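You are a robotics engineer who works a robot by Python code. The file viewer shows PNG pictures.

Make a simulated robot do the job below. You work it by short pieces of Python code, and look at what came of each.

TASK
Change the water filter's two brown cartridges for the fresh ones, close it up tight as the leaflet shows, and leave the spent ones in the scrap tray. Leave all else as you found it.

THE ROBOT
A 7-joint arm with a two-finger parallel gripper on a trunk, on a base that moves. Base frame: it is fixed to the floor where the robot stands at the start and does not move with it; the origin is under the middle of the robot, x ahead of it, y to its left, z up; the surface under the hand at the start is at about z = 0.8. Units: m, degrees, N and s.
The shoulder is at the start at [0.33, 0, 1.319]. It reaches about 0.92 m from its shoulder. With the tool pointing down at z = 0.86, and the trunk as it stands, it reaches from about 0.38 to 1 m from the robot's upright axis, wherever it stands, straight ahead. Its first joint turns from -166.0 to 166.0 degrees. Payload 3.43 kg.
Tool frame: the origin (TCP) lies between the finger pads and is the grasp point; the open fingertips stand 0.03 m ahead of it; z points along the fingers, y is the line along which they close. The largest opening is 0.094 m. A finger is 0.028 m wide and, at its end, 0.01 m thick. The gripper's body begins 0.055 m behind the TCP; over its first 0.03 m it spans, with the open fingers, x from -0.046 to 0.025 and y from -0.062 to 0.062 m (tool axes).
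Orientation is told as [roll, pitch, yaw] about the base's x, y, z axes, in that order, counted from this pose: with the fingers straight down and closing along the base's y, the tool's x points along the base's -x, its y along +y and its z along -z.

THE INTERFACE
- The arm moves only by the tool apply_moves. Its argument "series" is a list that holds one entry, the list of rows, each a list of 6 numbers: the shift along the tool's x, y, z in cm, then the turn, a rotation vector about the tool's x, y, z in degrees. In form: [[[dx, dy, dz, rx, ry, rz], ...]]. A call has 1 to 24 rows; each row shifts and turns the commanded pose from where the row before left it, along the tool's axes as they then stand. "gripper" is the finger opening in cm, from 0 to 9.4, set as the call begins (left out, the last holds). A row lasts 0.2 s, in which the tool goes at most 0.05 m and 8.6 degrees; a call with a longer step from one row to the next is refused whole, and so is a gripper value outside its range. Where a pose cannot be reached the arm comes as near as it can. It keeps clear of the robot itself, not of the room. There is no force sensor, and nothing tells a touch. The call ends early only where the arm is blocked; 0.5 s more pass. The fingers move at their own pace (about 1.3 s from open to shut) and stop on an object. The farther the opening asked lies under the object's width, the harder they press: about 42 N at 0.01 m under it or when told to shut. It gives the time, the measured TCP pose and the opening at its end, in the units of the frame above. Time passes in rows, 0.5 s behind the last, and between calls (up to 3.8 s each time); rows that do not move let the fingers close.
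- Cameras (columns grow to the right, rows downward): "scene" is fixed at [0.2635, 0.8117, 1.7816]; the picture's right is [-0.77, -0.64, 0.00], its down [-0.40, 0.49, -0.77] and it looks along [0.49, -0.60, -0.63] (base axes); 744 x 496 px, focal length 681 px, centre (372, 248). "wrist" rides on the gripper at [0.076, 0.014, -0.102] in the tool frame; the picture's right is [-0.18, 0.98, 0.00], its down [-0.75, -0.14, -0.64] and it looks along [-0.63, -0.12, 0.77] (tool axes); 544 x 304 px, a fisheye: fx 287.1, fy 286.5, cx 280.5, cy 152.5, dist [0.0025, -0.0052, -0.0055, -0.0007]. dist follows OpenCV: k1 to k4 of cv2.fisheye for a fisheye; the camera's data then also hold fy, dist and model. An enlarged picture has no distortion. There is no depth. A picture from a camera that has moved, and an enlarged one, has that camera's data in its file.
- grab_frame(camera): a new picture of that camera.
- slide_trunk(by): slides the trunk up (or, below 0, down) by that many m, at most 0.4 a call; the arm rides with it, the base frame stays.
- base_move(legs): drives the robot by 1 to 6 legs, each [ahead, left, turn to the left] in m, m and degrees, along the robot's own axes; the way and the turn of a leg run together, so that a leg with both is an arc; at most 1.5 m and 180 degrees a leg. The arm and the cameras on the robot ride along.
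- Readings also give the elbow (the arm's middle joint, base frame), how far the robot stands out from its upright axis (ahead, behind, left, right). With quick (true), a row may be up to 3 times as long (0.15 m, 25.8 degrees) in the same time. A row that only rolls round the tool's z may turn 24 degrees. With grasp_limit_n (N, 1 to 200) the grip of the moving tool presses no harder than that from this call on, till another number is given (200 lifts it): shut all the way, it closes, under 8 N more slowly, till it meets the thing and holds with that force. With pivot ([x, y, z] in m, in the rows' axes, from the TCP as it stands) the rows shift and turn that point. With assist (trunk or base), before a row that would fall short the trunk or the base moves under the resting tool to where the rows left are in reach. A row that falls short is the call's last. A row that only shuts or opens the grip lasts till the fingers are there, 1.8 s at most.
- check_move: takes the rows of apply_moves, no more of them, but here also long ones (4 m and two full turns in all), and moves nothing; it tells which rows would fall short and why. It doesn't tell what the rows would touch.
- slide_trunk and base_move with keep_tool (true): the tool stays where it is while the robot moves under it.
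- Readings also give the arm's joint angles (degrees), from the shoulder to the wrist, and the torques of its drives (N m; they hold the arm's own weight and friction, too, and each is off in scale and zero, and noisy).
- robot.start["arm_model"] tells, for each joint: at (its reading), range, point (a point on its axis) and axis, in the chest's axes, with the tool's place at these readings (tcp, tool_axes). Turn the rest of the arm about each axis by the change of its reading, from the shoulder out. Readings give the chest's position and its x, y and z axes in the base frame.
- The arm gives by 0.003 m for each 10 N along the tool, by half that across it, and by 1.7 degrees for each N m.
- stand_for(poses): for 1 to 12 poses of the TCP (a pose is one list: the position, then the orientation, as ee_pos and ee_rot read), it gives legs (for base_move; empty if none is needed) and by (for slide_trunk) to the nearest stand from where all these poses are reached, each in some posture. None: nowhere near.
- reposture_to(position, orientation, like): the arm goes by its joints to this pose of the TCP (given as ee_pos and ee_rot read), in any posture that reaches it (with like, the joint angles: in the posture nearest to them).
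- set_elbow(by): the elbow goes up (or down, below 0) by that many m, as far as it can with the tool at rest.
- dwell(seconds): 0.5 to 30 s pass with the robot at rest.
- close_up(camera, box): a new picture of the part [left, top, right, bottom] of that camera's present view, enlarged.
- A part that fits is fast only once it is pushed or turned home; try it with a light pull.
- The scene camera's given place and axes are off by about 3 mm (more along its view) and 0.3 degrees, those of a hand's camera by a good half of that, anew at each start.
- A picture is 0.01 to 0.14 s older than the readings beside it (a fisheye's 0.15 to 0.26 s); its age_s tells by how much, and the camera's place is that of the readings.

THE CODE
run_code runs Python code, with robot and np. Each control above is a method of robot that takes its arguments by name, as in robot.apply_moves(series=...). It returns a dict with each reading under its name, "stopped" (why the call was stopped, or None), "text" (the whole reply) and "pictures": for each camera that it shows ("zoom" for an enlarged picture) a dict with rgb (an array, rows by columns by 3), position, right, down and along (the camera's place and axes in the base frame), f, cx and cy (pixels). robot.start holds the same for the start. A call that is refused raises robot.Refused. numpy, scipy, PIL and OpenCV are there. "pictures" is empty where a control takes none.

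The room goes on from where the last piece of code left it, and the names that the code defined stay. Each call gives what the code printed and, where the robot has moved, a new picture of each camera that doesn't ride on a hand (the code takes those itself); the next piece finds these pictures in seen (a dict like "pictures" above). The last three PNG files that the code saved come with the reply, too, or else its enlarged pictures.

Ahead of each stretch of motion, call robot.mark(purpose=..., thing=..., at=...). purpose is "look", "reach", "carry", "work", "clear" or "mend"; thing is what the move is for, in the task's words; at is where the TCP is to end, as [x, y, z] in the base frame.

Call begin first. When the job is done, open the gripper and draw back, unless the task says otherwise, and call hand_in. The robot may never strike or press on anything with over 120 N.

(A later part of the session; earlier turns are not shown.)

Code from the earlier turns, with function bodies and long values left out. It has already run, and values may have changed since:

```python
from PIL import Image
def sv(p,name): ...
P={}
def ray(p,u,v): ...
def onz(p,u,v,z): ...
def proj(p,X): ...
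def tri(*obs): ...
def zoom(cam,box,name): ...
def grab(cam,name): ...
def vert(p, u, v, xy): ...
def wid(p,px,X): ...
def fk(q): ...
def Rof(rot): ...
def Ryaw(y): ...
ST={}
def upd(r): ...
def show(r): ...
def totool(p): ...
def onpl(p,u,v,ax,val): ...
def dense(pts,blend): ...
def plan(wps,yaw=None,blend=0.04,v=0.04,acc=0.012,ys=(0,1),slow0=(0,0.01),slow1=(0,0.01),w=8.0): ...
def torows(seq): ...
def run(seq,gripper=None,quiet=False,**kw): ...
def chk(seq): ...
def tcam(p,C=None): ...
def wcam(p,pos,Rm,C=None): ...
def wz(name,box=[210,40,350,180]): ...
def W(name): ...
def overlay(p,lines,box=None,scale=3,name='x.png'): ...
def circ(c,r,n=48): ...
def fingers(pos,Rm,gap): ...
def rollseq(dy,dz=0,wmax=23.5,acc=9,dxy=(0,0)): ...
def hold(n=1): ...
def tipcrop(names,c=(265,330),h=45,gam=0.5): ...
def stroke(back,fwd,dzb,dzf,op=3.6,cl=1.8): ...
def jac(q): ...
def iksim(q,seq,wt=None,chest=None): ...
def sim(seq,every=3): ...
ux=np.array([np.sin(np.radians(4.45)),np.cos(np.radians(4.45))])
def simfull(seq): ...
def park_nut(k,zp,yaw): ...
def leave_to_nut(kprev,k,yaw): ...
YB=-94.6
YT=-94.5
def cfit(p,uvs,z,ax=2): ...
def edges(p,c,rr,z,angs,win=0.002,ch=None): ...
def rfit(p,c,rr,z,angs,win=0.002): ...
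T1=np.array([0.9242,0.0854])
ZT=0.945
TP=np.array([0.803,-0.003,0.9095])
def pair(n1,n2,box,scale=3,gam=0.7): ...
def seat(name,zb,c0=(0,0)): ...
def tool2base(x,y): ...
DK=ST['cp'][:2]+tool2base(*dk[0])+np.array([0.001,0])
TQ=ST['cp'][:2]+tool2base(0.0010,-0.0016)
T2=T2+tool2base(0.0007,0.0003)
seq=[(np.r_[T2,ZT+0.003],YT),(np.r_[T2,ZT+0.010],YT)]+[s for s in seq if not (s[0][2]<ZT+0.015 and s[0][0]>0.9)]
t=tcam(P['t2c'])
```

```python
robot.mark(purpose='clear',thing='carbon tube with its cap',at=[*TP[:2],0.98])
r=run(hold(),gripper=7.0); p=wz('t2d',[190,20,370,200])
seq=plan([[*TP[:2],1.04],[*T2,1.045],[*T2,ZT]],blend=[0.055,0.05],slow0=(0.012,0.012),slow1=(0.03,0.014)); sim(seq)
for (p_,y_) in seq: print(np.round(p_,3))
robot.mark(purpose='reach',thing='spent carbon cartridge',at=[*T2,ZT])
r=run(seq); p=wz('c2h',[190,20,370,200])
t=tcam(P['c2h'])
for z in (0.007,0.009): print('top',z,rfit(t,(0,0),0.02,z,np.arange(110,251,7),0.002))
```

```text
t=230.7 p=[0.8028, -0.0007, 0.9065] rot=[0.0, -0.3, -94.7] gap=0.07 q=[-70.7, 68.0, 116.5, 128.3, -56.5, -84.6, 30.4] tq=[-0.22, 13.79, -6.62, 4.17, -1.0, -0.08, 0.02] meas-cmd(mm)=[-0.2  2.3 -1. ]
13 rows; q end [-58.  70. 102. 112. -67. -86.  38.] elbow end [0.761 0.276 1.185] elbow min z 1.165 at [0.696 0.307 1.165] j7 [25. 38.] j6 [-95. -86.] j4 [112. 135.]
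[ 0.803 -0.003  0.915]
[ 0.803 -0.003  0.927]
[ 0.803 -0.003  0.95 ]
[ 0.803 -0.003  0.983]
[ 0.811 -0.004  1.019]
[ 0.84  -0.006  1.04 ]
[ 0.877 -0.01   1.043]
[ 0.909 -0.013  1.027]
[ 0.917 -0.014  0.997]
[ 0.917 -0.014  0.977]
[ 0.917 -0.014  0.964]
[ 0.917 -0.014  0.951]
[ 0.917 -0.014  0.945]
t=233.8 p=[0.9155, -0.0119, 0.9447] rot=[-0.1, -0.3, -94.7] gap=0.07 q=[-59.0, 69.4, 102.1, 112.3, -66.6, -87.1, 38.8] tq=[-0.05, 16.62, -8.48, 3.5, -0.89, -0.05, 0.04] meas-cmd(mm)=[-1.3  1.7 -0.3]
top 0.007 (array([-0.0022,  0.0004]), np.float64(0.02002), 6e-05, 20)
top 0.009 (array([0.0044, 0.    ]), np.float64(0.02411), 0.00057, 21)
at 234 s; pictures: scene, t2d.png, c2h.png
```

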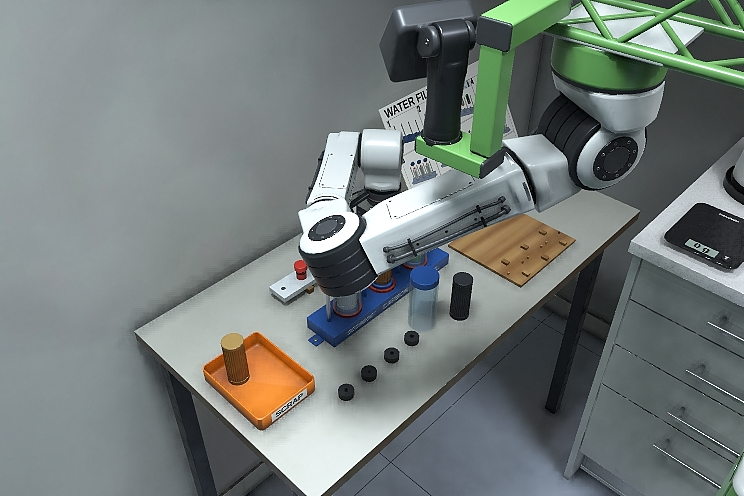

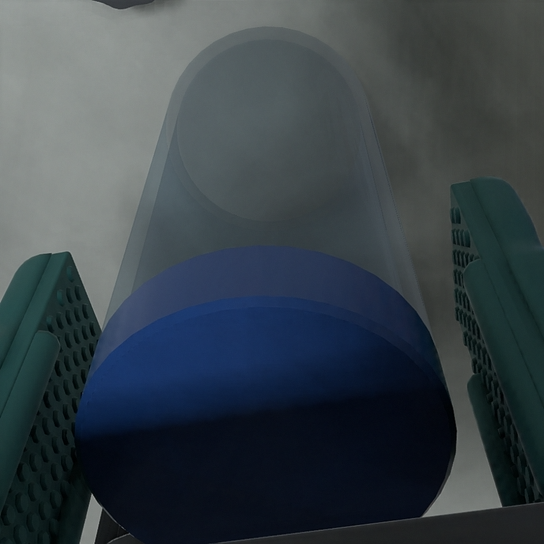

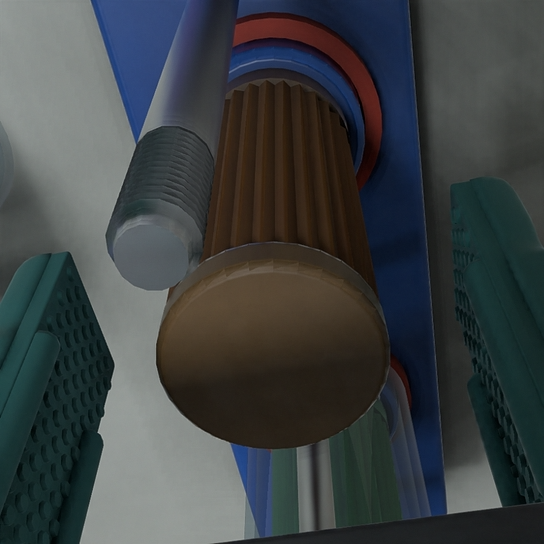

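```python
TR2=np.array([0.899,0.301,0.904])
robot.mark(purpose='carry',thing='spent carbon cartridge',at=list(TR2))
r=run(hold(),gripper=3.2); p=wz('c2a',[190,20,370,200])
seq=plan([[*T2,1.13],[*TR2[:2],1.12],TR2],blend=[0.035,0.11],v=0.042,acc=0.011,slow0=(0.02,0.008),slow1=(0.014,0.005)); o=sim(seq)
for (p_,y_),x in zip(seq,o): print(np.round(p_,3),np.round(x[1],3))
r=run(seq); w=grab('wrist','tr2f'); p=zoom('scene',[180,290,345,430],'s_tr2')
```

```text
t=234.7 p=[0.9157, -0.0118, 0.9444] rot=[-0.1, -0.3, -94.7] gap=0.0377 q=[-59.0, 69.4, 102.1, 112.2, -66.6, -87.1, 38.8] tq=[-0.05, 15.69, -8.26, 2.86, -0.96, -0.08, 0.08] meas-cmd(mm)=[-1.1  1.8 -0.6]
24 rows; q end [-92.  67.  99.  90. -67. -82.  93.] elbow end [0.576 0.342 1.169] elbow min z 1.169 at [0.576 0.342 1.169] j7 [34. 93.] j6 [-100.  -82.] j4 [ 90. 118.]
[ 0.917 -0.014  0.951] [0.76  0.277 1.184]
[ 0.917 -0.014  0.959] [0.762 0.277 1.187]
[ 0.917 -0.014  0.967] [0.763 0.278 1.191]
[ 0.917 -0.014  0.983] [0.765 0.28  1.199]
[ 0.917 -0.014  1.009] [0.769 0.282 1.212]
[ 0.917 -0.014  1.045] [0.775 0.284 1.231]
[ 0.917 -0.014  1.085] [0.781 0.285 1.254]
[ 0.916 -0.003  1.123] [0.777 0.292 1.276]
[0.914 0.037 1.128] [0.745 0.315 1.278]
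[0.912 0.077 1.127] [0.711 0.334 1.277]
[0.909 0.118 1.126] [0.679 0.348 1.276]
[0.907 0.158 1.125] [0.649 0.358 1.276]
[0.905 0.199 1.123] [0.623 0.364 1.277]
[0.903 0.239 1.115] [0.602 0.367 1.274]
[0.901 0.273 1.094] [0.586 0.368 1.264]
[0.899 0.294 1.059] [0.578 0.366 1.247]
[0.899 0.301 1.019] [0.574 0.362 1.227]
[0.899 0.301 0.98 ] [0.574 0.356 1.207]
[0.899 0.301 0.949] [0.574 0.351 1.191]
[0.899 0.301 0.928] [0.575 0.347 1.181]
[0.899 0.301 0.918] [0.575 0.345 1.176]
[0.899 0.301 0.913] [0.576 0.344 1.173]
[0.899 0.301 0.908] [0.576 0.343 1.171]
[0.899 0.301 0.904] [0.576 0.342 1.169]
t=239.9 p=[0.8993, 0.3028, 0.9052] rot=[-0.1, -0.4, -94.7] gap=0.0377 q=[-91.5, 66.8, 98.6, 89.3, -66.9, -81.9, 93.6] tq=[0.04, 18.82, -8.55, 2.58, -0.94, -0.14, 0.07] meas-cmd(mm)=[0.3 1.8 1.2]
at 240 s; pictures: scene, c2a.png, tr2f.png, s_tr2.png
```

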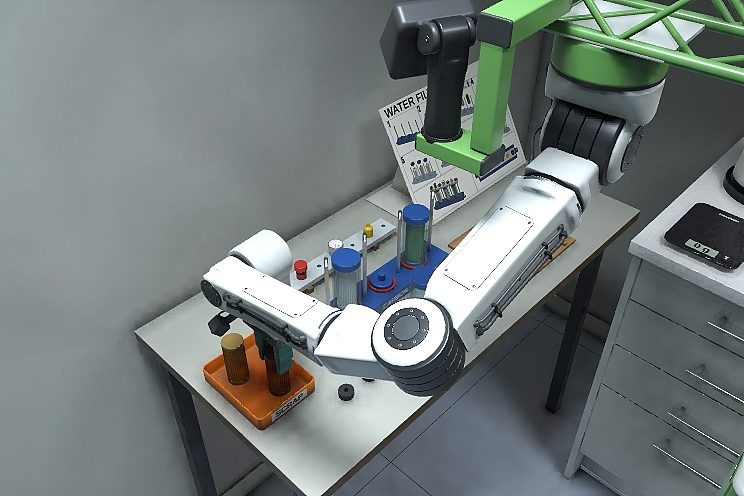

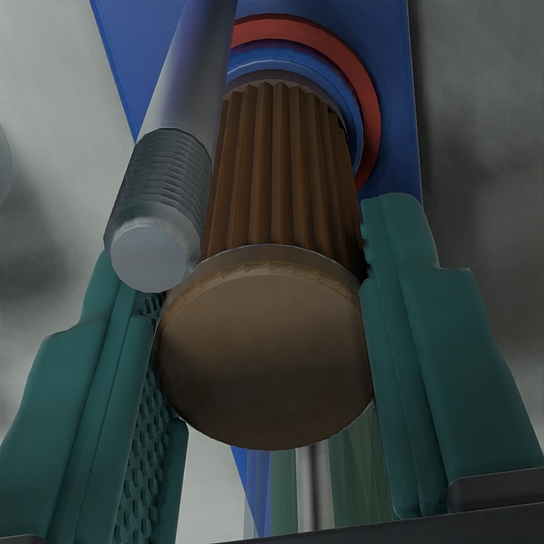

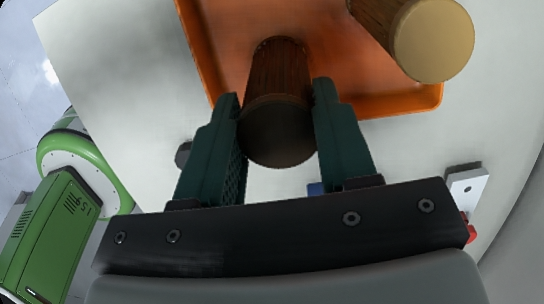

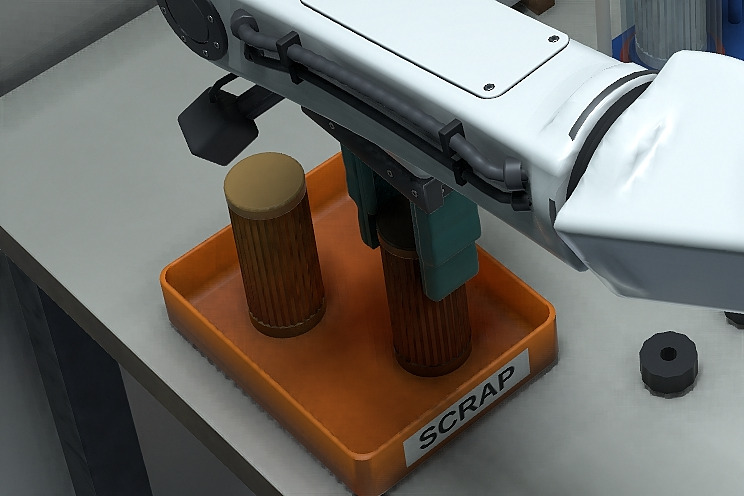

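```python
s=zoom('scene',[315,235,435,315],'s_chk1')
seq=plan([[*TR2[:2],1.03],[0.83,0.19,1.035],[*DK,1.02],[*DK,0.965]],blend=[0.06,0.06,0.04],v=0.043,slow0=(0.012,0.012)); o=sim(seq); chk(seq)
for (p_,y_),x in zip(seq,o): print(np.round(p_,3),np.round(x[1],3),np.round(x[0]))
```

```text
17 rows; q end [ -63.   56.  108.  139.  -55. -105.   18.] elbow end [0.716 0.255 1.107] elbow min z 1.107 at [0.716 0.255 1.107] j7 [16. 93.] j6 [-110.  -83.] j4 [ 90. 143.]
17 rows every row is in reach
[0.899 0.301 0.911] [0.576 0.342 1.174] [-92.  67.  98.  90. -67. -83.  93.]
[0.899 0.301 0.925] [0.575 0.345 1.18 ] [-92.  68.  97.  92. -68. -84.  92.]
[0.899 0.301 0.949] [0.574 0.35  1.192] [-92.  70.  96.  94. -70. -86.  91.]
[0.899 0.3   0.984] [0.573 0.356 1.209] [-92.  73.  94.  96. -72. -88.  90.]
[0.889 0.285 1.02 ] [0.567 0.361 1.225] [-93.  75.  91. 101. -75. -92.  86.]
[0.868 0.252 1.032] [0.557 0.361 1.227] [-95.  75.  92. 109. -76. -93.  80.]
[0.847 0.216 1.033] [0.55  0.36  1.221] [-96.  75.  93. 117. -75. -95.  74.]
[0.83  0.179 1.033] [0.553 0.358 1.214] [-95.  74.  94. 124. -74. -96.  67.]
[0.816 0.14  1.032] [0.567 0.355 1.205] [-93.  72.  95. 129. -73. -97.  59.]
[0.805 0.1   1.03 ] [0.591 0.348 1.193] [-89.  70.  96. 134. -72. -99.  50.]
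[0.794 0.061 1.027] [0.622 0.337 1.179] [ -84.   68.   97.  138.  -70. -102.   42.]
[0.783 0.021 1.025] [0.658 0.32  1.162] [ -77.   65.   97.  140.  -68. -104.   33.]
[ 0.772 -0.019  1.023] [0.698 0.292 1.143] [ -69.   62.   98.  142.  -67. -107.   23.]
[ 0.763 -0.054  1.014] [0.728 0.261 1.123] [ -62.   59.   99.  143.  -64. -110.   16.]
[ 0.759 -0.067  0.989] [0.727 0.252 1.111] [ -62.   57.  103.  141.  -59. -108.   16.]
[ 0.759 -0.067  0.971] [0.719 0.254 1.108] [ -63.   56.  106.  140.  -56. -106.   18.]
[ 0.759 -0.067  0.965] [0.716 0.255 1.107] [ -63.   56.  108.  139.  -55. -105.   18.]
at 240 s; pictures: scene, s_chk1.png
```

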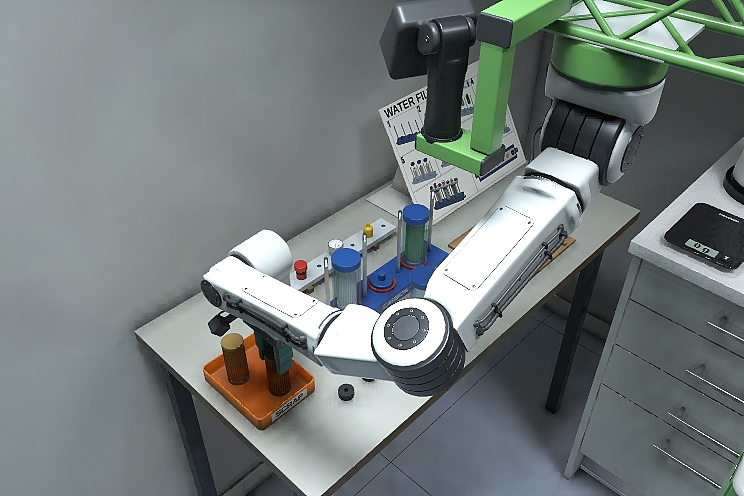

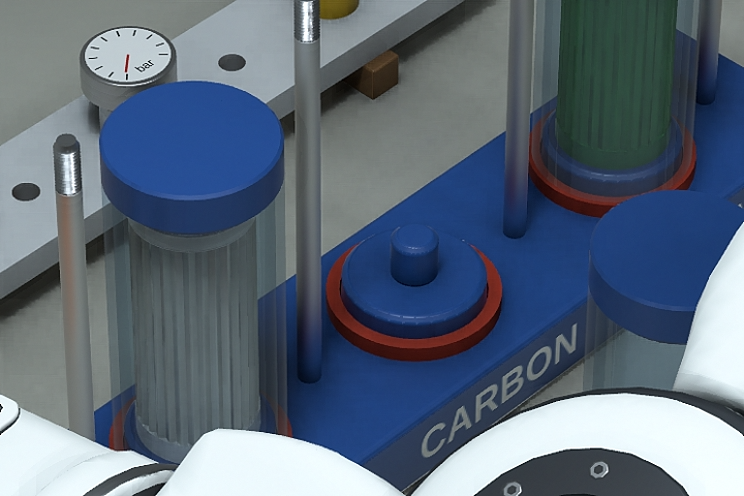

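```python
robot.mark(purpose='clear',thing='spent carbon cartridge',at=[*TR2[:2],0.97])
r=run(hold(),gripper=5.8)
robot.mark(purpose='reach',thing='fresh dark carbon cartridge',at=[*DK,0.902])
r=run(seq); print(r['elbow']); p=wz('dh',[190,0,370,180])
t=tcam(P['dh'])
for z in (0.068,0.070,0.072): print('top',z,rfit(t,(0.0,0.0),0.02,z,np.arange(90,271,7),0.002))
```

```text
t=240.9 p=[0.8994, 0.303, 0.9048] rot=[-0.1, -0.4, -94.7] gap=0.0578 q=[-91.4, 66.8, 98.6, 89.2, -66.9, -81.9, 93.6] tq=[-0.04, 18.46, -8.81, 3.09, -0.96, 0.01, 0.01] meas-cmd(mm)=[0.4 2.  0.8]
t=244.8 p=[0.7591, -0.0655, 0.9657] rot=[0.1, 0.0, -94.7] gap=0.0578 q=[-57.5, 67.0, 110.4, 139.1, -59.9, -94.8, 10.2] tq=[-0.24, 11.93, -5.84, 3.71, -0.83, 0.09, 0.01] meas-cmd(mm)=[0.  1.9 0.7]
[0.7574, 0.2649, 1.1634]
top 0.068 (array([-0.0015, -0.0008]), np.float64(0.01962), 8e-05, 26)
top 0.07 (array([-0.0023, -0.001 ]), np.float64(0.01991), 7e-05, 24)
top 0.072 (array([-0.0028, -0.0011]), np.float64(0.02019), 0.00015, 22)
at 245 s; pictures: scene, dh.png
```

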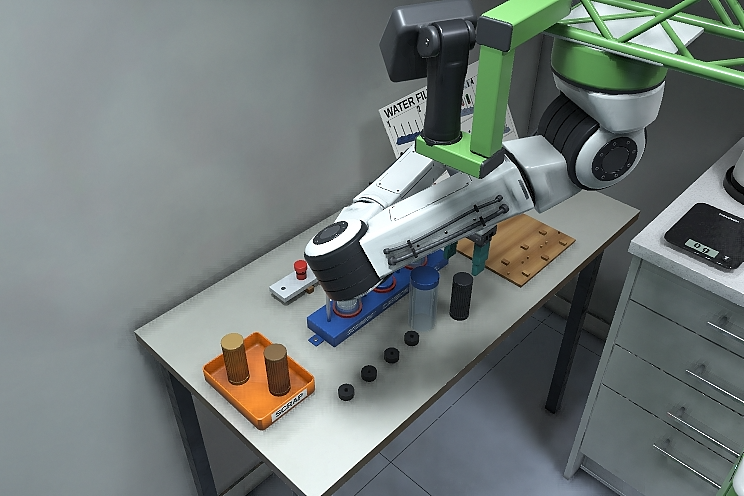

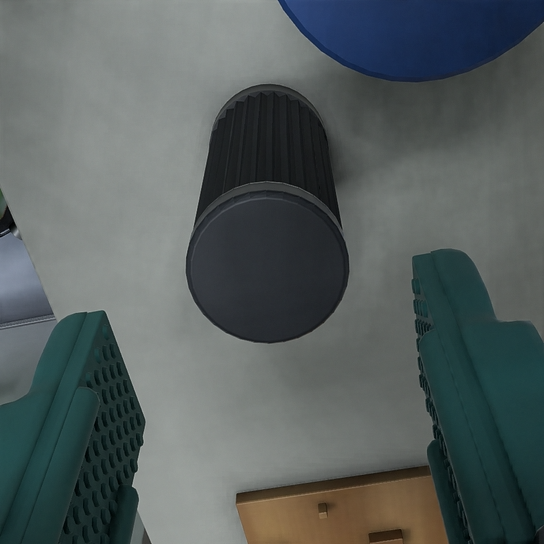

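```python
DG=ST['cp'][:2]+tool2base(-0.0023,-0.001)
r=run(plan([[*DG,0.935],[*DG,0.902]],blend=0.01,v=0.025,slow1=(0.02,0.012)))
r=run(hold(),gripper=3.1); p=wz('dg',[190,20,370,200])
robot.mark(purpose='carry',thing='fresh dark carbon cartridge',at=[*T2,0.945])
T2c=T2+np.array([0.0,-0.001])
seq=plan([[*DG,1.065],[*T2c,1.065],[*T2c,0.968]],blend=[0.045,0.04],v=0.035,acc=0.01,slow0=(0.01,0.01),slow1=(0.012,0.008)); o=sim(seq); chk(seq)
for (p_,y_) in seq: print(np.round(p_,3))
```

```text
t=246.1 p=[0.7566, -0.0673, 0.9024] rot=[0.0, 0.0, -94.7] gap=0.0578 q=[-59.1, 64.0, 119.8, 133.3, -51.3, -88.5, 13.1] tq=[0.18, 11.76, -5.53, 4.86, -0.88, -0.06, 0.01] meas-cmd(mm)=[-1.3  2.3  0.4]
t=247.0 p=[0.7568, -0.0672, 0.902] rot=[0.0, 0.0, -94.7] gap=0.0389 q=[-59.1, 64.0, 119.8, 133.2, -51.3, -88.4, 13.1] tq=[0.56, 11.96, -5.86, 4.64, -0.93, -0.02, 0.06] meas-cmd(mm)=[-1.1  2.4  0. ]
16 rows; q end [-59.  70.  99. 114. -68. -91.  38.] elbow end [0.759 0.276 1.184] elbow min z 1.141 at [0.746 0.261 1.141] j7 [ 5. 38.] j6 [-102.  -89.] j4 [114. 143.]
16 rows every row is in reach
[ 0.758 -0.07   0.909]
[ 0.758 -0.07   0.921]
[ 0.758 -0.07   0.942]
[ 0.758 -0.07   0.973]
[ 0.758 -0.07   1.007]
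[ 0.761 -0.069  1.041]
[ 0.784 -0.06   1.063]
[ 0.817 -0.049  1.065]
[ 0.849 -0.038  1.065]
[ 0.882 -0.027  1.065]
[ 0.91  -0.017  1.052]
[ 0.917 -0.015  1.02 ]
[ 0.917 -0.015  0.996]
[ 0.917 -0.015  0.981]
[ 0.917 -0.015  0.973]
[ 0.917 -0.015  0.968]
at 247 s; pictures: scene, dg.png
```

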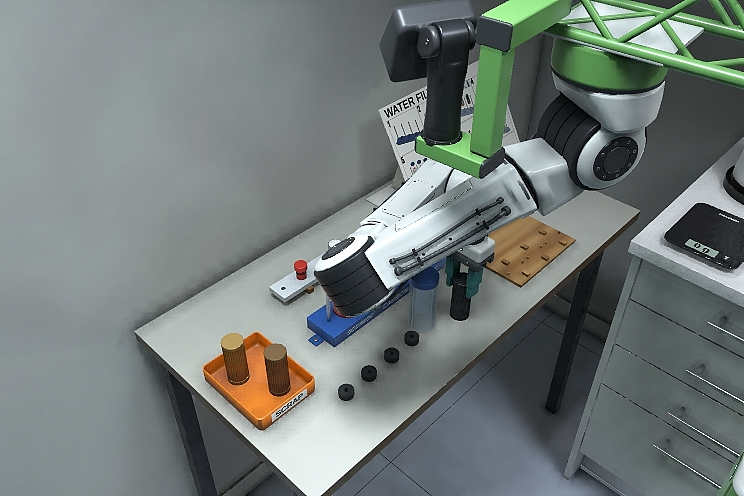

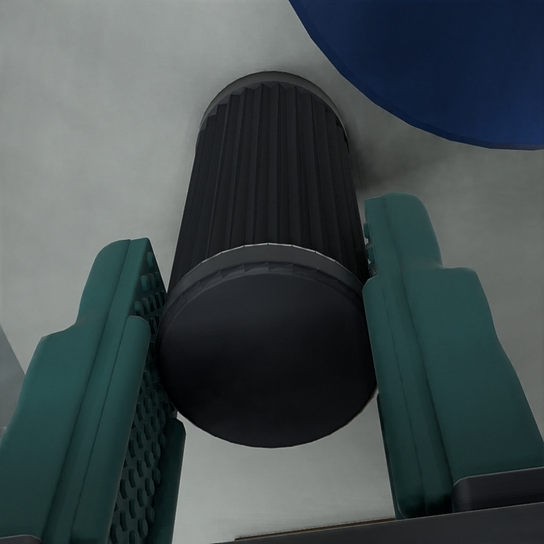

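```python
r=run(seq); p=wz('di',[190,0,370,180])
t=tcam(P['di'])
overlay(t,[(circ([0.0,0.0,0.103],0.02),(255,255,0)),(circ([0.0,0.0,0.134],0.0295),(0,255,0)),(circ([0.0,0.0,0.126],0.0222),(0,255,255))],box=[160,30,390,260],scale=4)
im1=Image.open('x.png').copy()
t=tcam(P['c1b'])
overlay(t,[(circ([0.0,0.0,0.103],0.02),(255,255,0)),(circ([0.0,0.0,0.141],0.0295),(0,255,0)),(circ([0.0,0.0,0.133],0.0222),(0,255,255))],box=[160,30,390,260],scale=4)
Image.fromarray(np.hstack([np.array(Image.open('x.png')),np.array(im1)])).save('x.png')
```

```text
t=250.7 p=[0.9178, -0.0135, 0.9676] rot=[0.1, 0.0, -94.7] gap=0.0389 q=[-58.3, 72.1, 100.7, 113.7, -69.3, -87.7, 37.3] tq=[0.29, 17.31, -8.77, 2.82, -1.06, -0.15, 0.05] meas-cmd(mm)=[ 1.   1.1 -0.4]
at 251 s; pictures: scene, di.png, x.png
```

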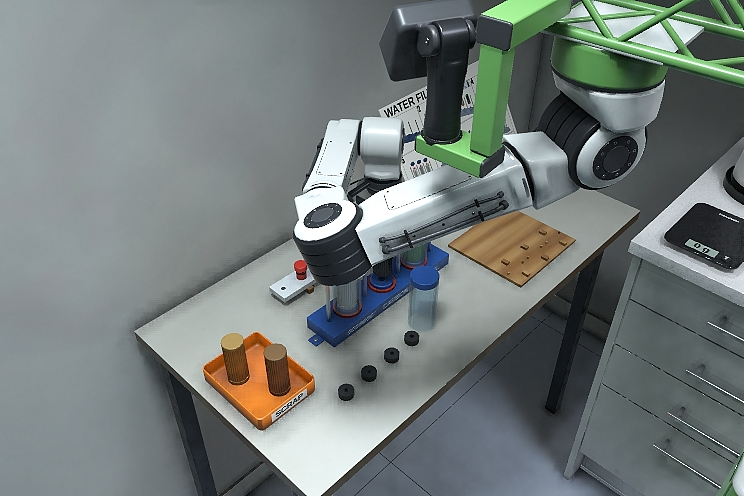

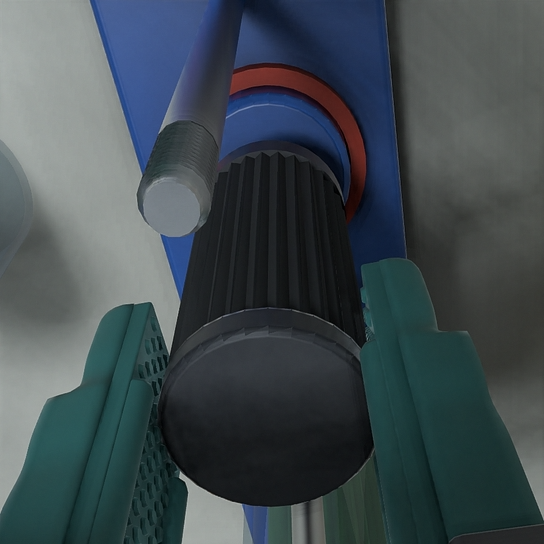

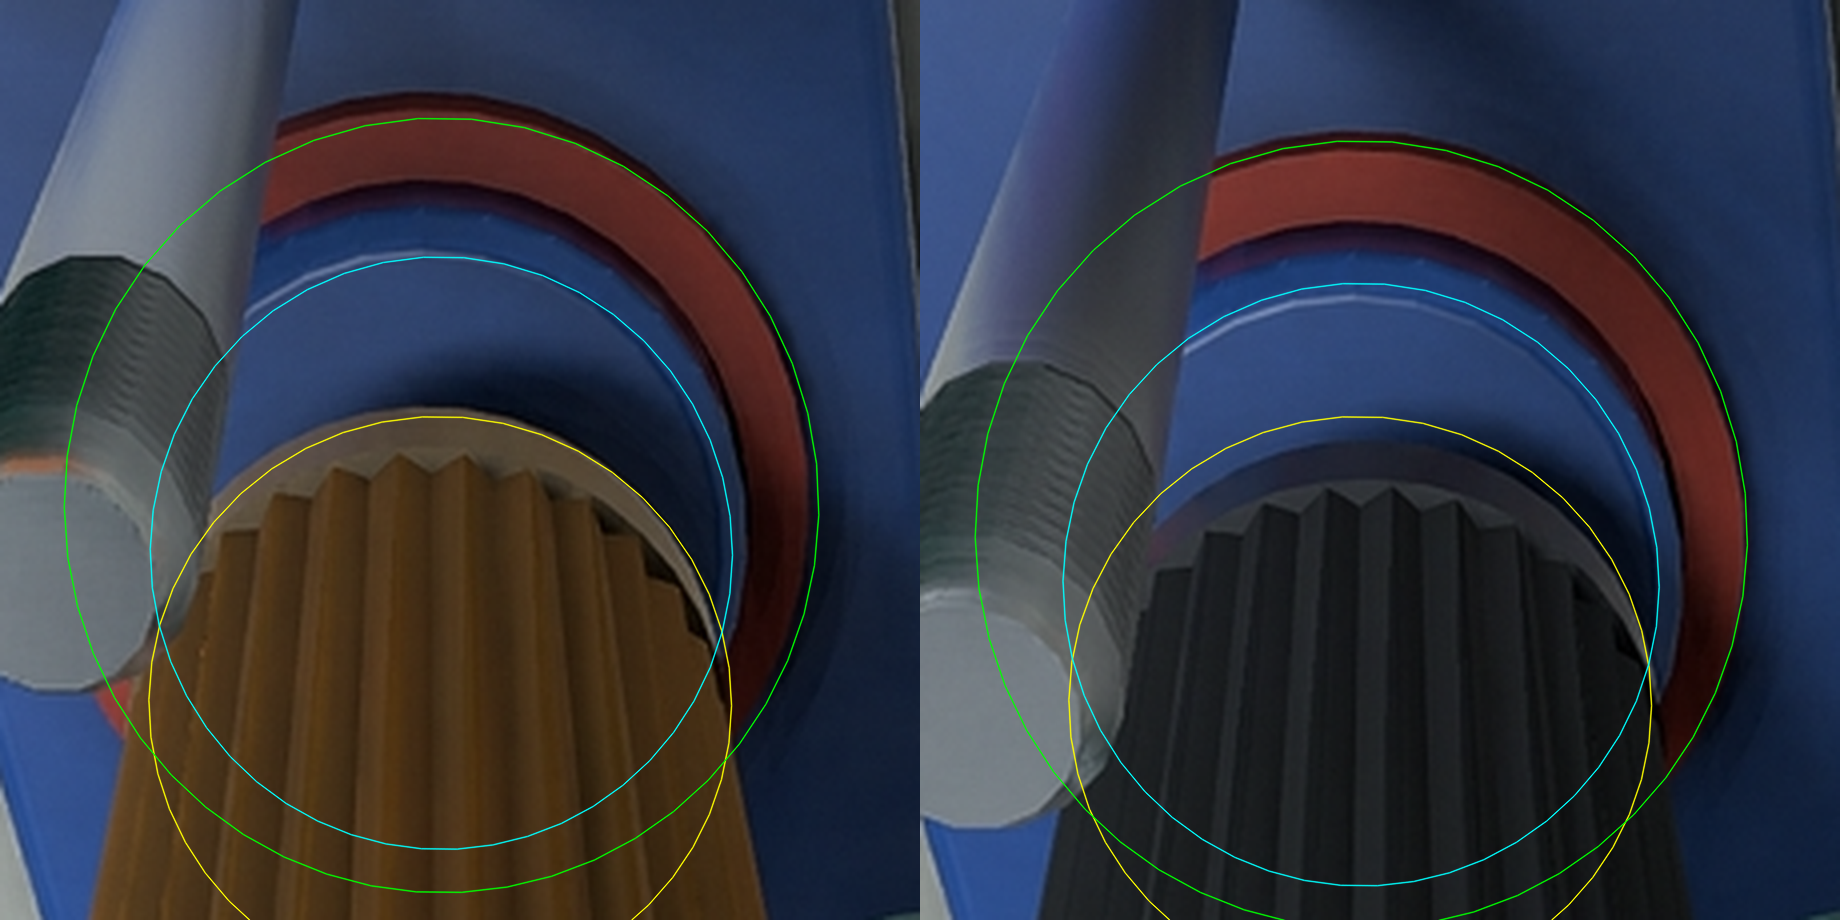

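```python
Q=ST['cp'][:2]+tool2base(0.0007,0.0)
r=run(plan([[*Q,0.963],[*Q,0.940]],blend=0.003,v=0.006))
p=wz('dj',[190,20,370,200]); pair('c2a','dj',[60,0,420,470],scale=2)
```

```text
t=251.8 p=[0.9162, -0.0119, 0.9451] rot=[-0.1, -0.2, -94.9] gap=0.0389 q=[-58.6, 70.3, 102.7, 111.9, -67.3, -86.1, 38.6] tq=[0.59, 12.32, -4.57, 0.6, 0.06, 0.56, 0.09] meas-cmd(mm)=[-0.7  2.   5.1]
at 252 s; pictures: scene, dj.png, x.png
```

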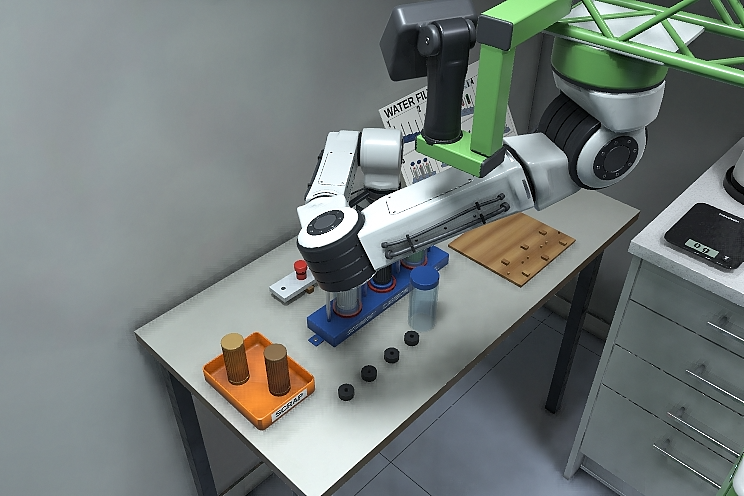

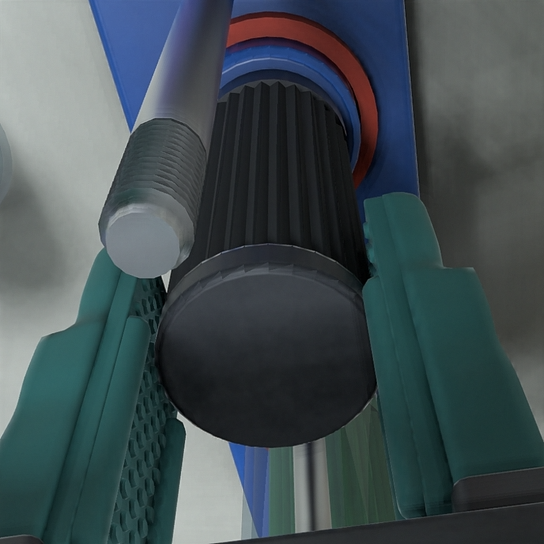

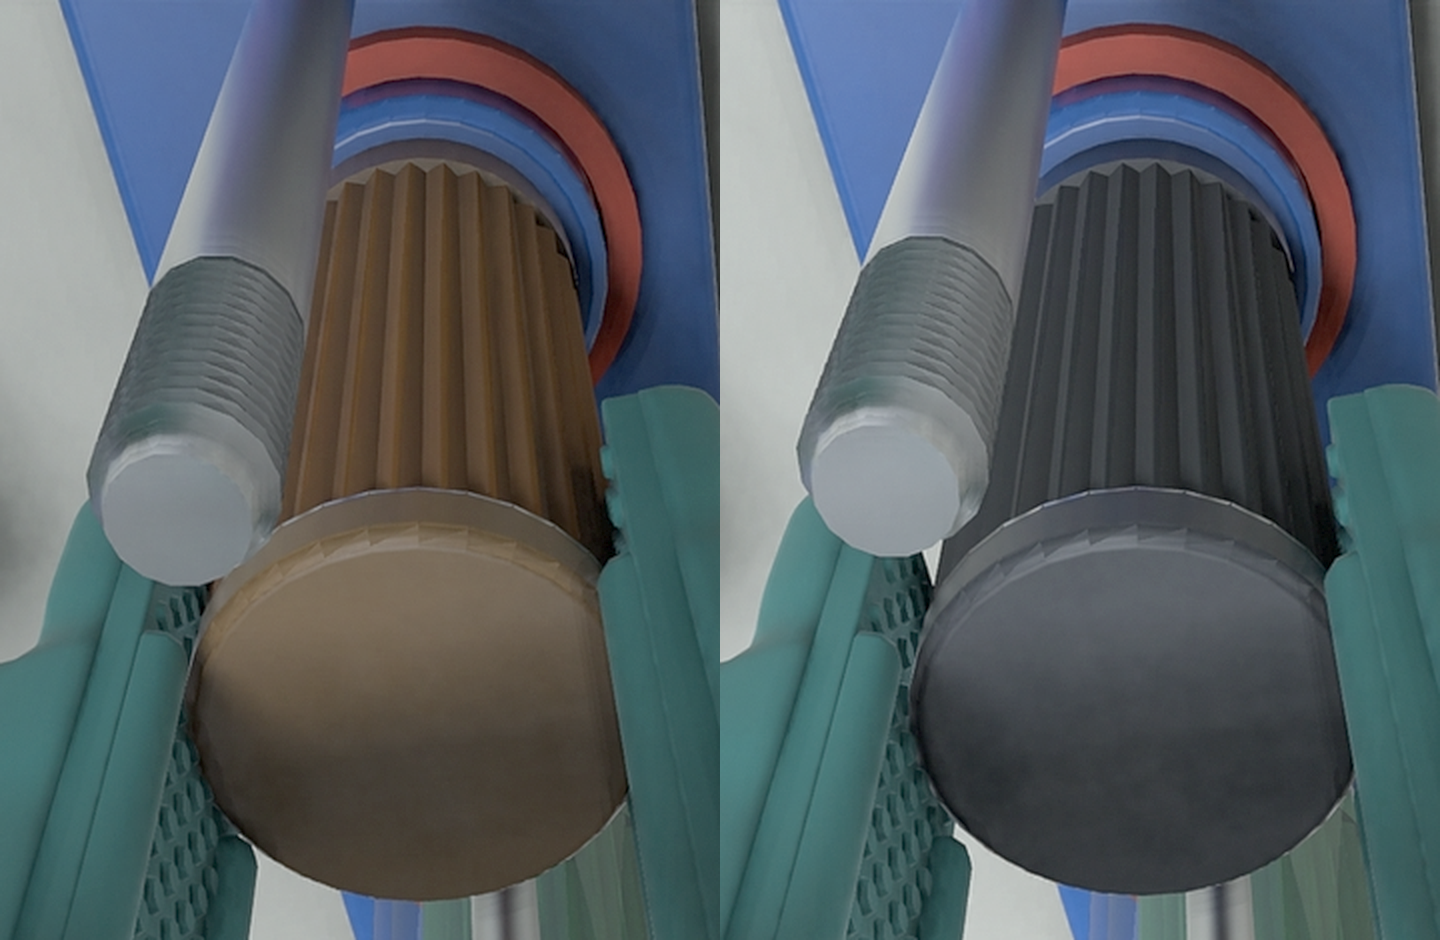

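```python
robot.mark(purpose='clear',thing='fresh dark carbon cartridge',at=[*T2,1.02])
r=run(hold(),gripper=7.2); p=wz('dk2',[190,20,370,200])
TG=TP[:2]+np.array([-0.0008,-0.0003])
seq=plan([[*ST['cp'][:2],1.04],[*TG,1.04],[*TG,0.909]],blend=[0.045,0.055],slow0=(0.012,0.012),slow1=(0.045,0.015)); sim(seq)
for (p_,y_) in seq: print(np.round(p_,3))
robot.mark(purpose='reach',thing='carbon tube with its cap',at=[*TG,0.909])
r=run(seq); p=wz('t2e',[190,20,370,200])
t=tcam(P['t2e']); print(rfit(t,(0,0),0.028,0.110,np.arange(-80,81,8),0.002))
```

```text
t=252.8 p=[0.9159, -0.0127, 0.9381] rot=[0.2, -0.1, -94.8] gap=0.0716 q=[-58.5, 69.9, 103.3, 111.9, -66.3, -85.7, 38.3] tq=[-0.27, 16.54, -8.08, 3.22, -0.91, -0.08, -0.02] meas-cmd(mm)=[-1.   1.2 -1.9]
13 rows; q end [-70.  68. 116. 128. -56. -85.  30.] elbow end [0.694 0.306 1.163] elbow min z 1.163 at [0.694 0.306 1.163] j7 [25. 38.] j6 [-94. -85.] j4 [112. 136.]
[ 0.917 -0.014  0.947]
[ 0.917 -0.014  0.961]
[ 0.917 -0.014  0.986]
[ 0.912 -0.013  1.021]
[ 0.88 -0.01  1.04]
[ 0.841 -0.007  1.039]
[ 0.81  -0.004  1.018]
[ 0.802 -0.003  0.984]
[ 0.802 -0.003  0.96 ]
[ 0.802 -0.003  0.944]
[ 0.802 -0.003  0.93 ]
[ 0.802 -0.003  0.916]
[ 0.802 -0.003  0.909]
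t=256.0 p=[0.8005, -0.0035, 0.9092] rot=[0.2, -0.1, -94.8] gap=0.0716 q=[-70.0, 68.1, 116.5, 128.8, -56.3, -84.8, 29.3] tq=[0.6, 12.69, -6.92, 4.0, -0.94, -0.09, 0.05] meas-cmd(mm)=[-1.7 -0.2  0.2]
(array([0.0019, 0.001 ]), np.float64(0.02765), 0.00014, 17)
at 256 s; pictures: scene, dk2.png, t2e.png
```

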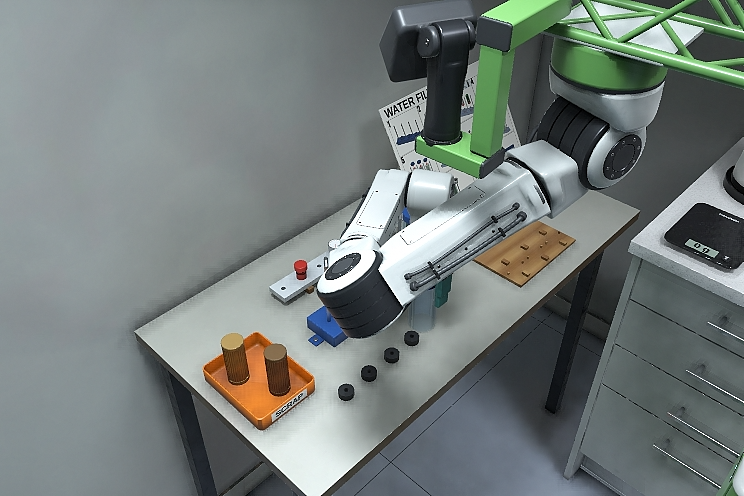

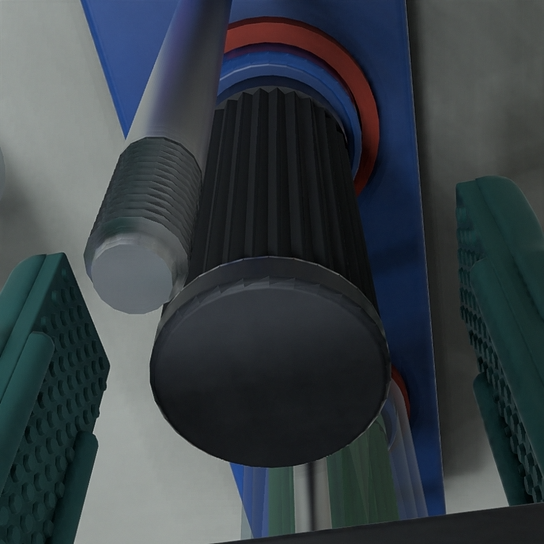

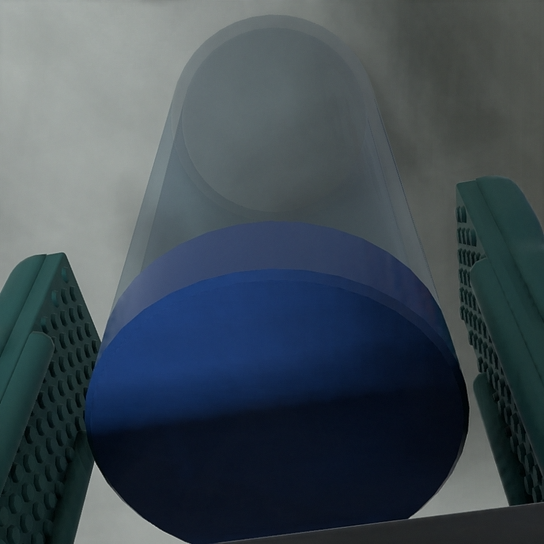

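```python
r=run(hold(),gripper=4.8); p=wz('t2f',[190,20,370,200])
t=tcam(P['t2f']); cb=rfit(t,(0.002,0),0.028,0.110,np.arange(-80,81,8),0.0015); print(cb)
robot.mark(purpose='carry',thing='carbon tube with its cap',at=[*T2,0.945])
TQ=np.array([0.9168,-0.0150])-tool2base(*cb[0]); print(TQ)
seq=plan([[*TG,1.105],[*TQ,1.105],[*TQ,0.962]],blend=[0.07,0.028],v=0.032,acc=0.009,slow0=(0.01,0.01),slow1=(0.125,0.017)); sim(seq)
for (p_,y_) in seq: print(np.round(p_,3))
r=run(seq); p=wz('t2g',[190,0,370,180])
t=tcam(P['t2g'])
overlay(t,[(circ([*cb[0],0.110],0.028),(255,255,0)),(circ([*cb[0],0.128],0.0295),(0,255,0)),(circ([*cb[0],0.120],0.0222),(0,255,255))],box=[160,30,390,260],scale=4)
```

```text
t=256.8 p=[0.8007, -0.0034, 0.9089] rot=[0.2, -0.1, -94.8] gap=0.0562 q=[-70.0, 68.1, 116.5, 128.7, -56.3, -84.8, 29.4] tq=[-0.1, 13.17, -6.44, 4.16, -0.97, -0.08, -0.02] meas-cmd(mm)=[-1.5 -0.1 -0.1]
(array([0.0018, 0.    ]), np.float64(0.02807), 5e-05, 19)
[ 0.9166 -0.0168]
20 rows; q end [-58.  72. 101. 113. -69. -87.  37.] elbow end [0.767 0.277 1.195] elbow min z 1.167 at [0.697 0.307 1.167] j7 [23. 37.] j6 [-98. -85.] j4 [113. 138.]
[ 0.802 -0.003  0.915]
[ 0.802 -0.003  0.927]
[ 0.802 -0.003  0.947]
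[ 0.802 -0.003  0.975]
[ 0.802 -0.003  1.007]
[ 0.802 -0.003  1.038]
[ 0.807 -0.004  1.069]
[ 0.824 -0.006  1.095]
[ 0.853 -0.009  1.105]
[ 0.884 -0.013  1.105]
[ 0.909 -0.016  1.098]
[ 0.916 -0.017  1.081]
[ 0.917 -0.017  1.065]
[ 0.917 -0.017  1.048]
[ 0.917 -0.017  1.031]
[ 0.917 -0.017  1.015]
[ 0.917 -0.017  0.998]
[ 0.917 -0.017  0.981]
[ 0.917 -0.017  0.967]
[ 0.917 -0.017  0.962]
t=261.1 p=[0.9159, -0.0167, 0.9601] rot=[0.1, 0.0, -94.7] gap=0.0558 q=[-57.9, 71.0, 101.2, 113.2, -68.2, -87.7, 37.2] tq=[-0.34, 16.41, -8.63, 3.03, -0.97, -0.02, 0.06] meas-cmd(mm)=[-0.7  0.1 -1.9]
at 261 s; pictures: scene, t2f.png, t2g.png, x.png
```

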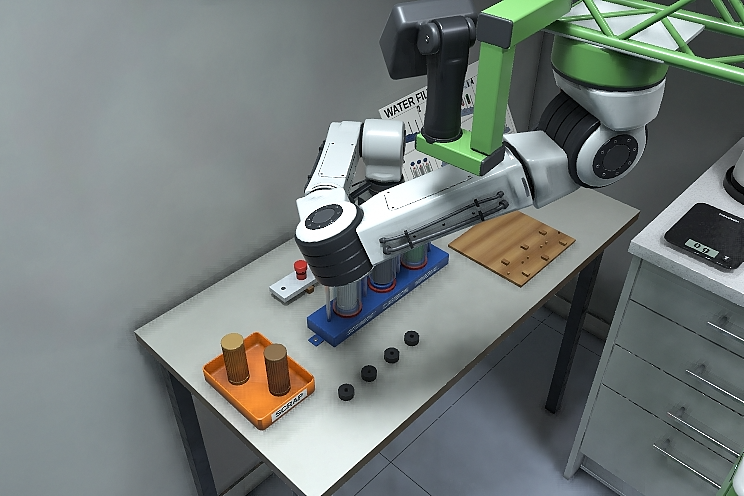

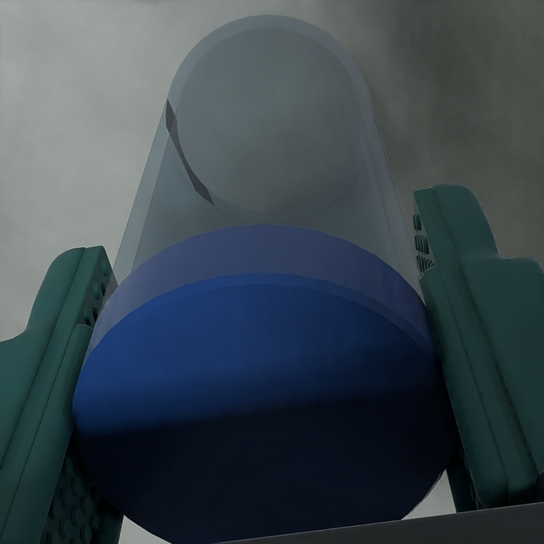

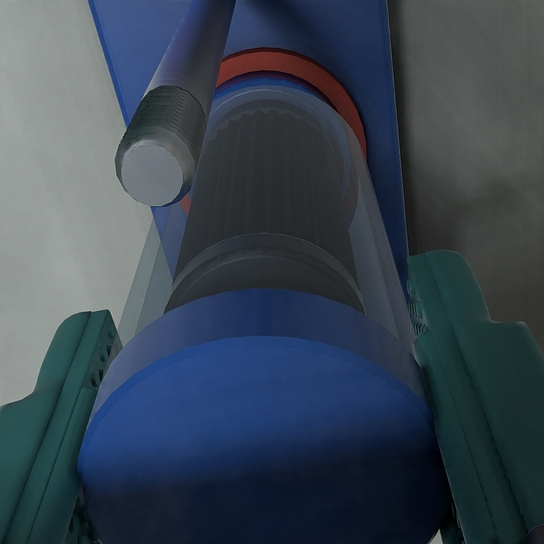

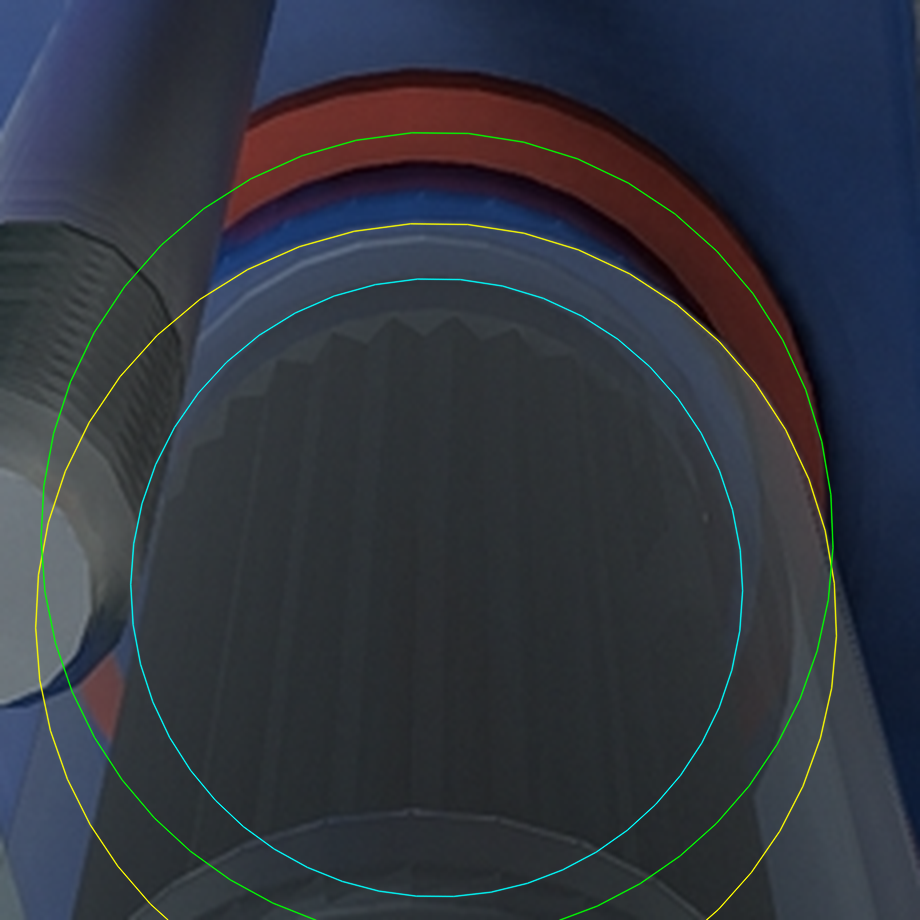

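```python
TQ=ST['cp'][:2]+tool2base(0.0028,0.0)
r=run(plan([[*TQ,0.959],[*TQ,0.941]],blend=0.002,v=0.005))
p=wz('t2i',[190,20,370,200]); pair('t2a','t2i',[60,0,420,360],scale=2)
```

```text
t=262.3 p=[0.917, -0.0122, 0.9441] rot=[0.1, -0.2, -94.8] gap=0.0558 q=[-58.4, 70.5, 103.1, 111.9, -67.2, -85.6, 38.2] tq=[-0.6, 14.79, -5.05, 0.4, 0.22, -0.5, 0.04] meas-cmd(mm)=[0.2 1.8 3.1]
at 262 s; pictures: scene, t2i.png, x.png
```

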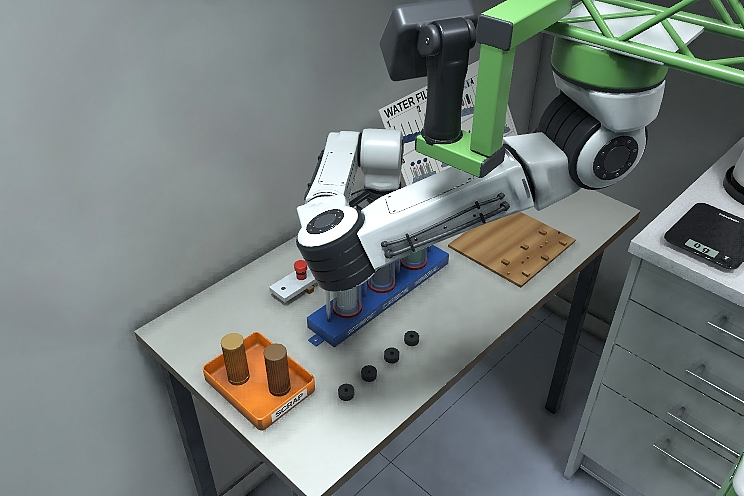

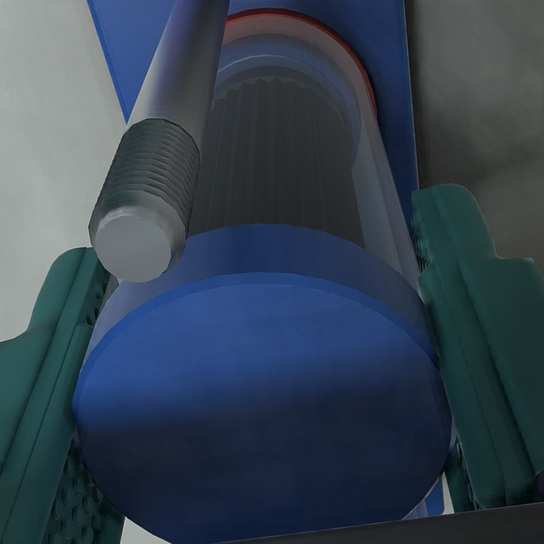

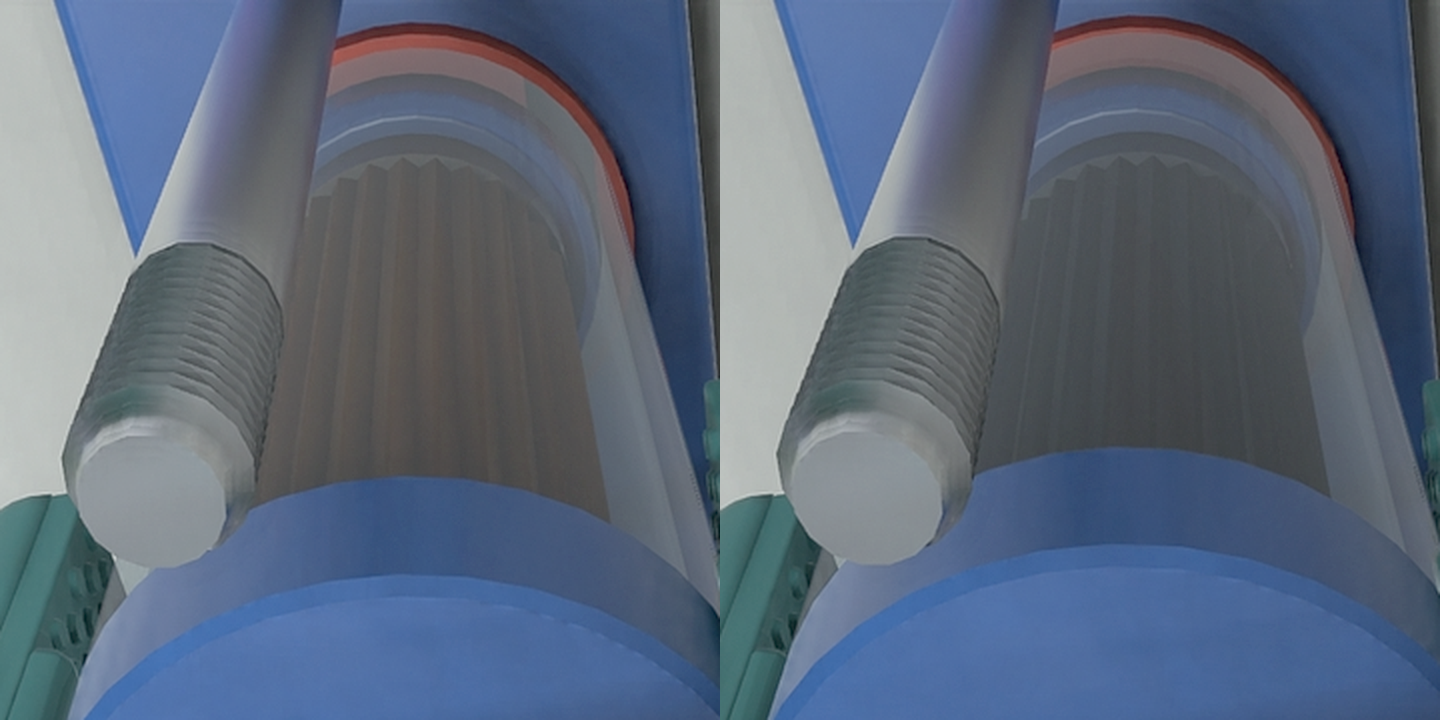

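```python
robot.mark(purpose='clear',thing='carbon tube with its cap',at=[*T2,1.02])
r=run(hold(),gripper=7.2); p=wz('t2j',[190,20,370,200])
RG=np.array([1.056,-0.0245,0.846])
seq=plan([[*ST['cp'][:2],1.04],[*RG[:2],1.04],RG],yaw=YB,blend=[0.04,0.07],slow0=(0.012,0.012),slow1=(0.035,0.014)); sim(seq)
for (p_,y_) in seq: print(np.round(p_,3))
robot.mark(purpose='reach',thing='filter top bar',at=list(RG))
r=run(seq); p=wz('b6',[180,0,400,200]); pair('b5','b6',[0,0,544,544],scale=1)
```

```text
t=263.1 p=[0.9166, -0.0114, 0.9397] rot=[0.0, -0.1, -94.7] gap=0.0719 q=[-58.5, 70.3, 103.5, 111.7, -66.8, -85.4, 38.4] tq=[-0.21, 16.01, -8.34, 3.15, -0.86, -0.1, 0.01] meas-cmd(mm)=[-0.2  2.6 -1.3]
15 rows; q end [-41.  64.  99.  72. -67. -75.  58.] elbow end [0.824 0.188 1.152] elbow min z 1.152 at [0.824 0.188 1.152] j7 [36. 58.] j6 [-92. -75.] j4 [ 72. 116.]
[ 0.917 -0.014  0.948]
[ 0.917 -0.014  0.962]
[ 0.917 -0.014  0.986]
[ 0.921 -0.014  1.021]
[ 0.952 -0.017  1.04 ]
[ 0.99 -0.02  1.04]
[ 1.027 -0.022  1.031]
[ 1.051 -0.024  1.002]
[ 1.056 -0.024  0.964]
[ 1.056 -0.024  0.926]
[ 1.056 -0.024  0.897]
[ 1.056 -0.024  0.879]
[ 1.056 -0.024  0.866]
[ 1.056 -0.024  0.853]
[ 1.056 -0.024  0.846]
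t=266.5 p=[1.0557, -0.0228, 0.8456] rot=[0.0, -0.2, -94.8] gap=0.0719 q=[-41.0, 63.8, 98.6, 72.8, -66.9, -74.9, 58.0] tq=[-0.22, 20.39, -7.97, 3.11, -0.85, 0.05, 0.0] meas-cmd(mm)=[-0.3  1.7 -0.4]
at 266 s; pictures: scene, t2j.png, b6.png, x.png
```

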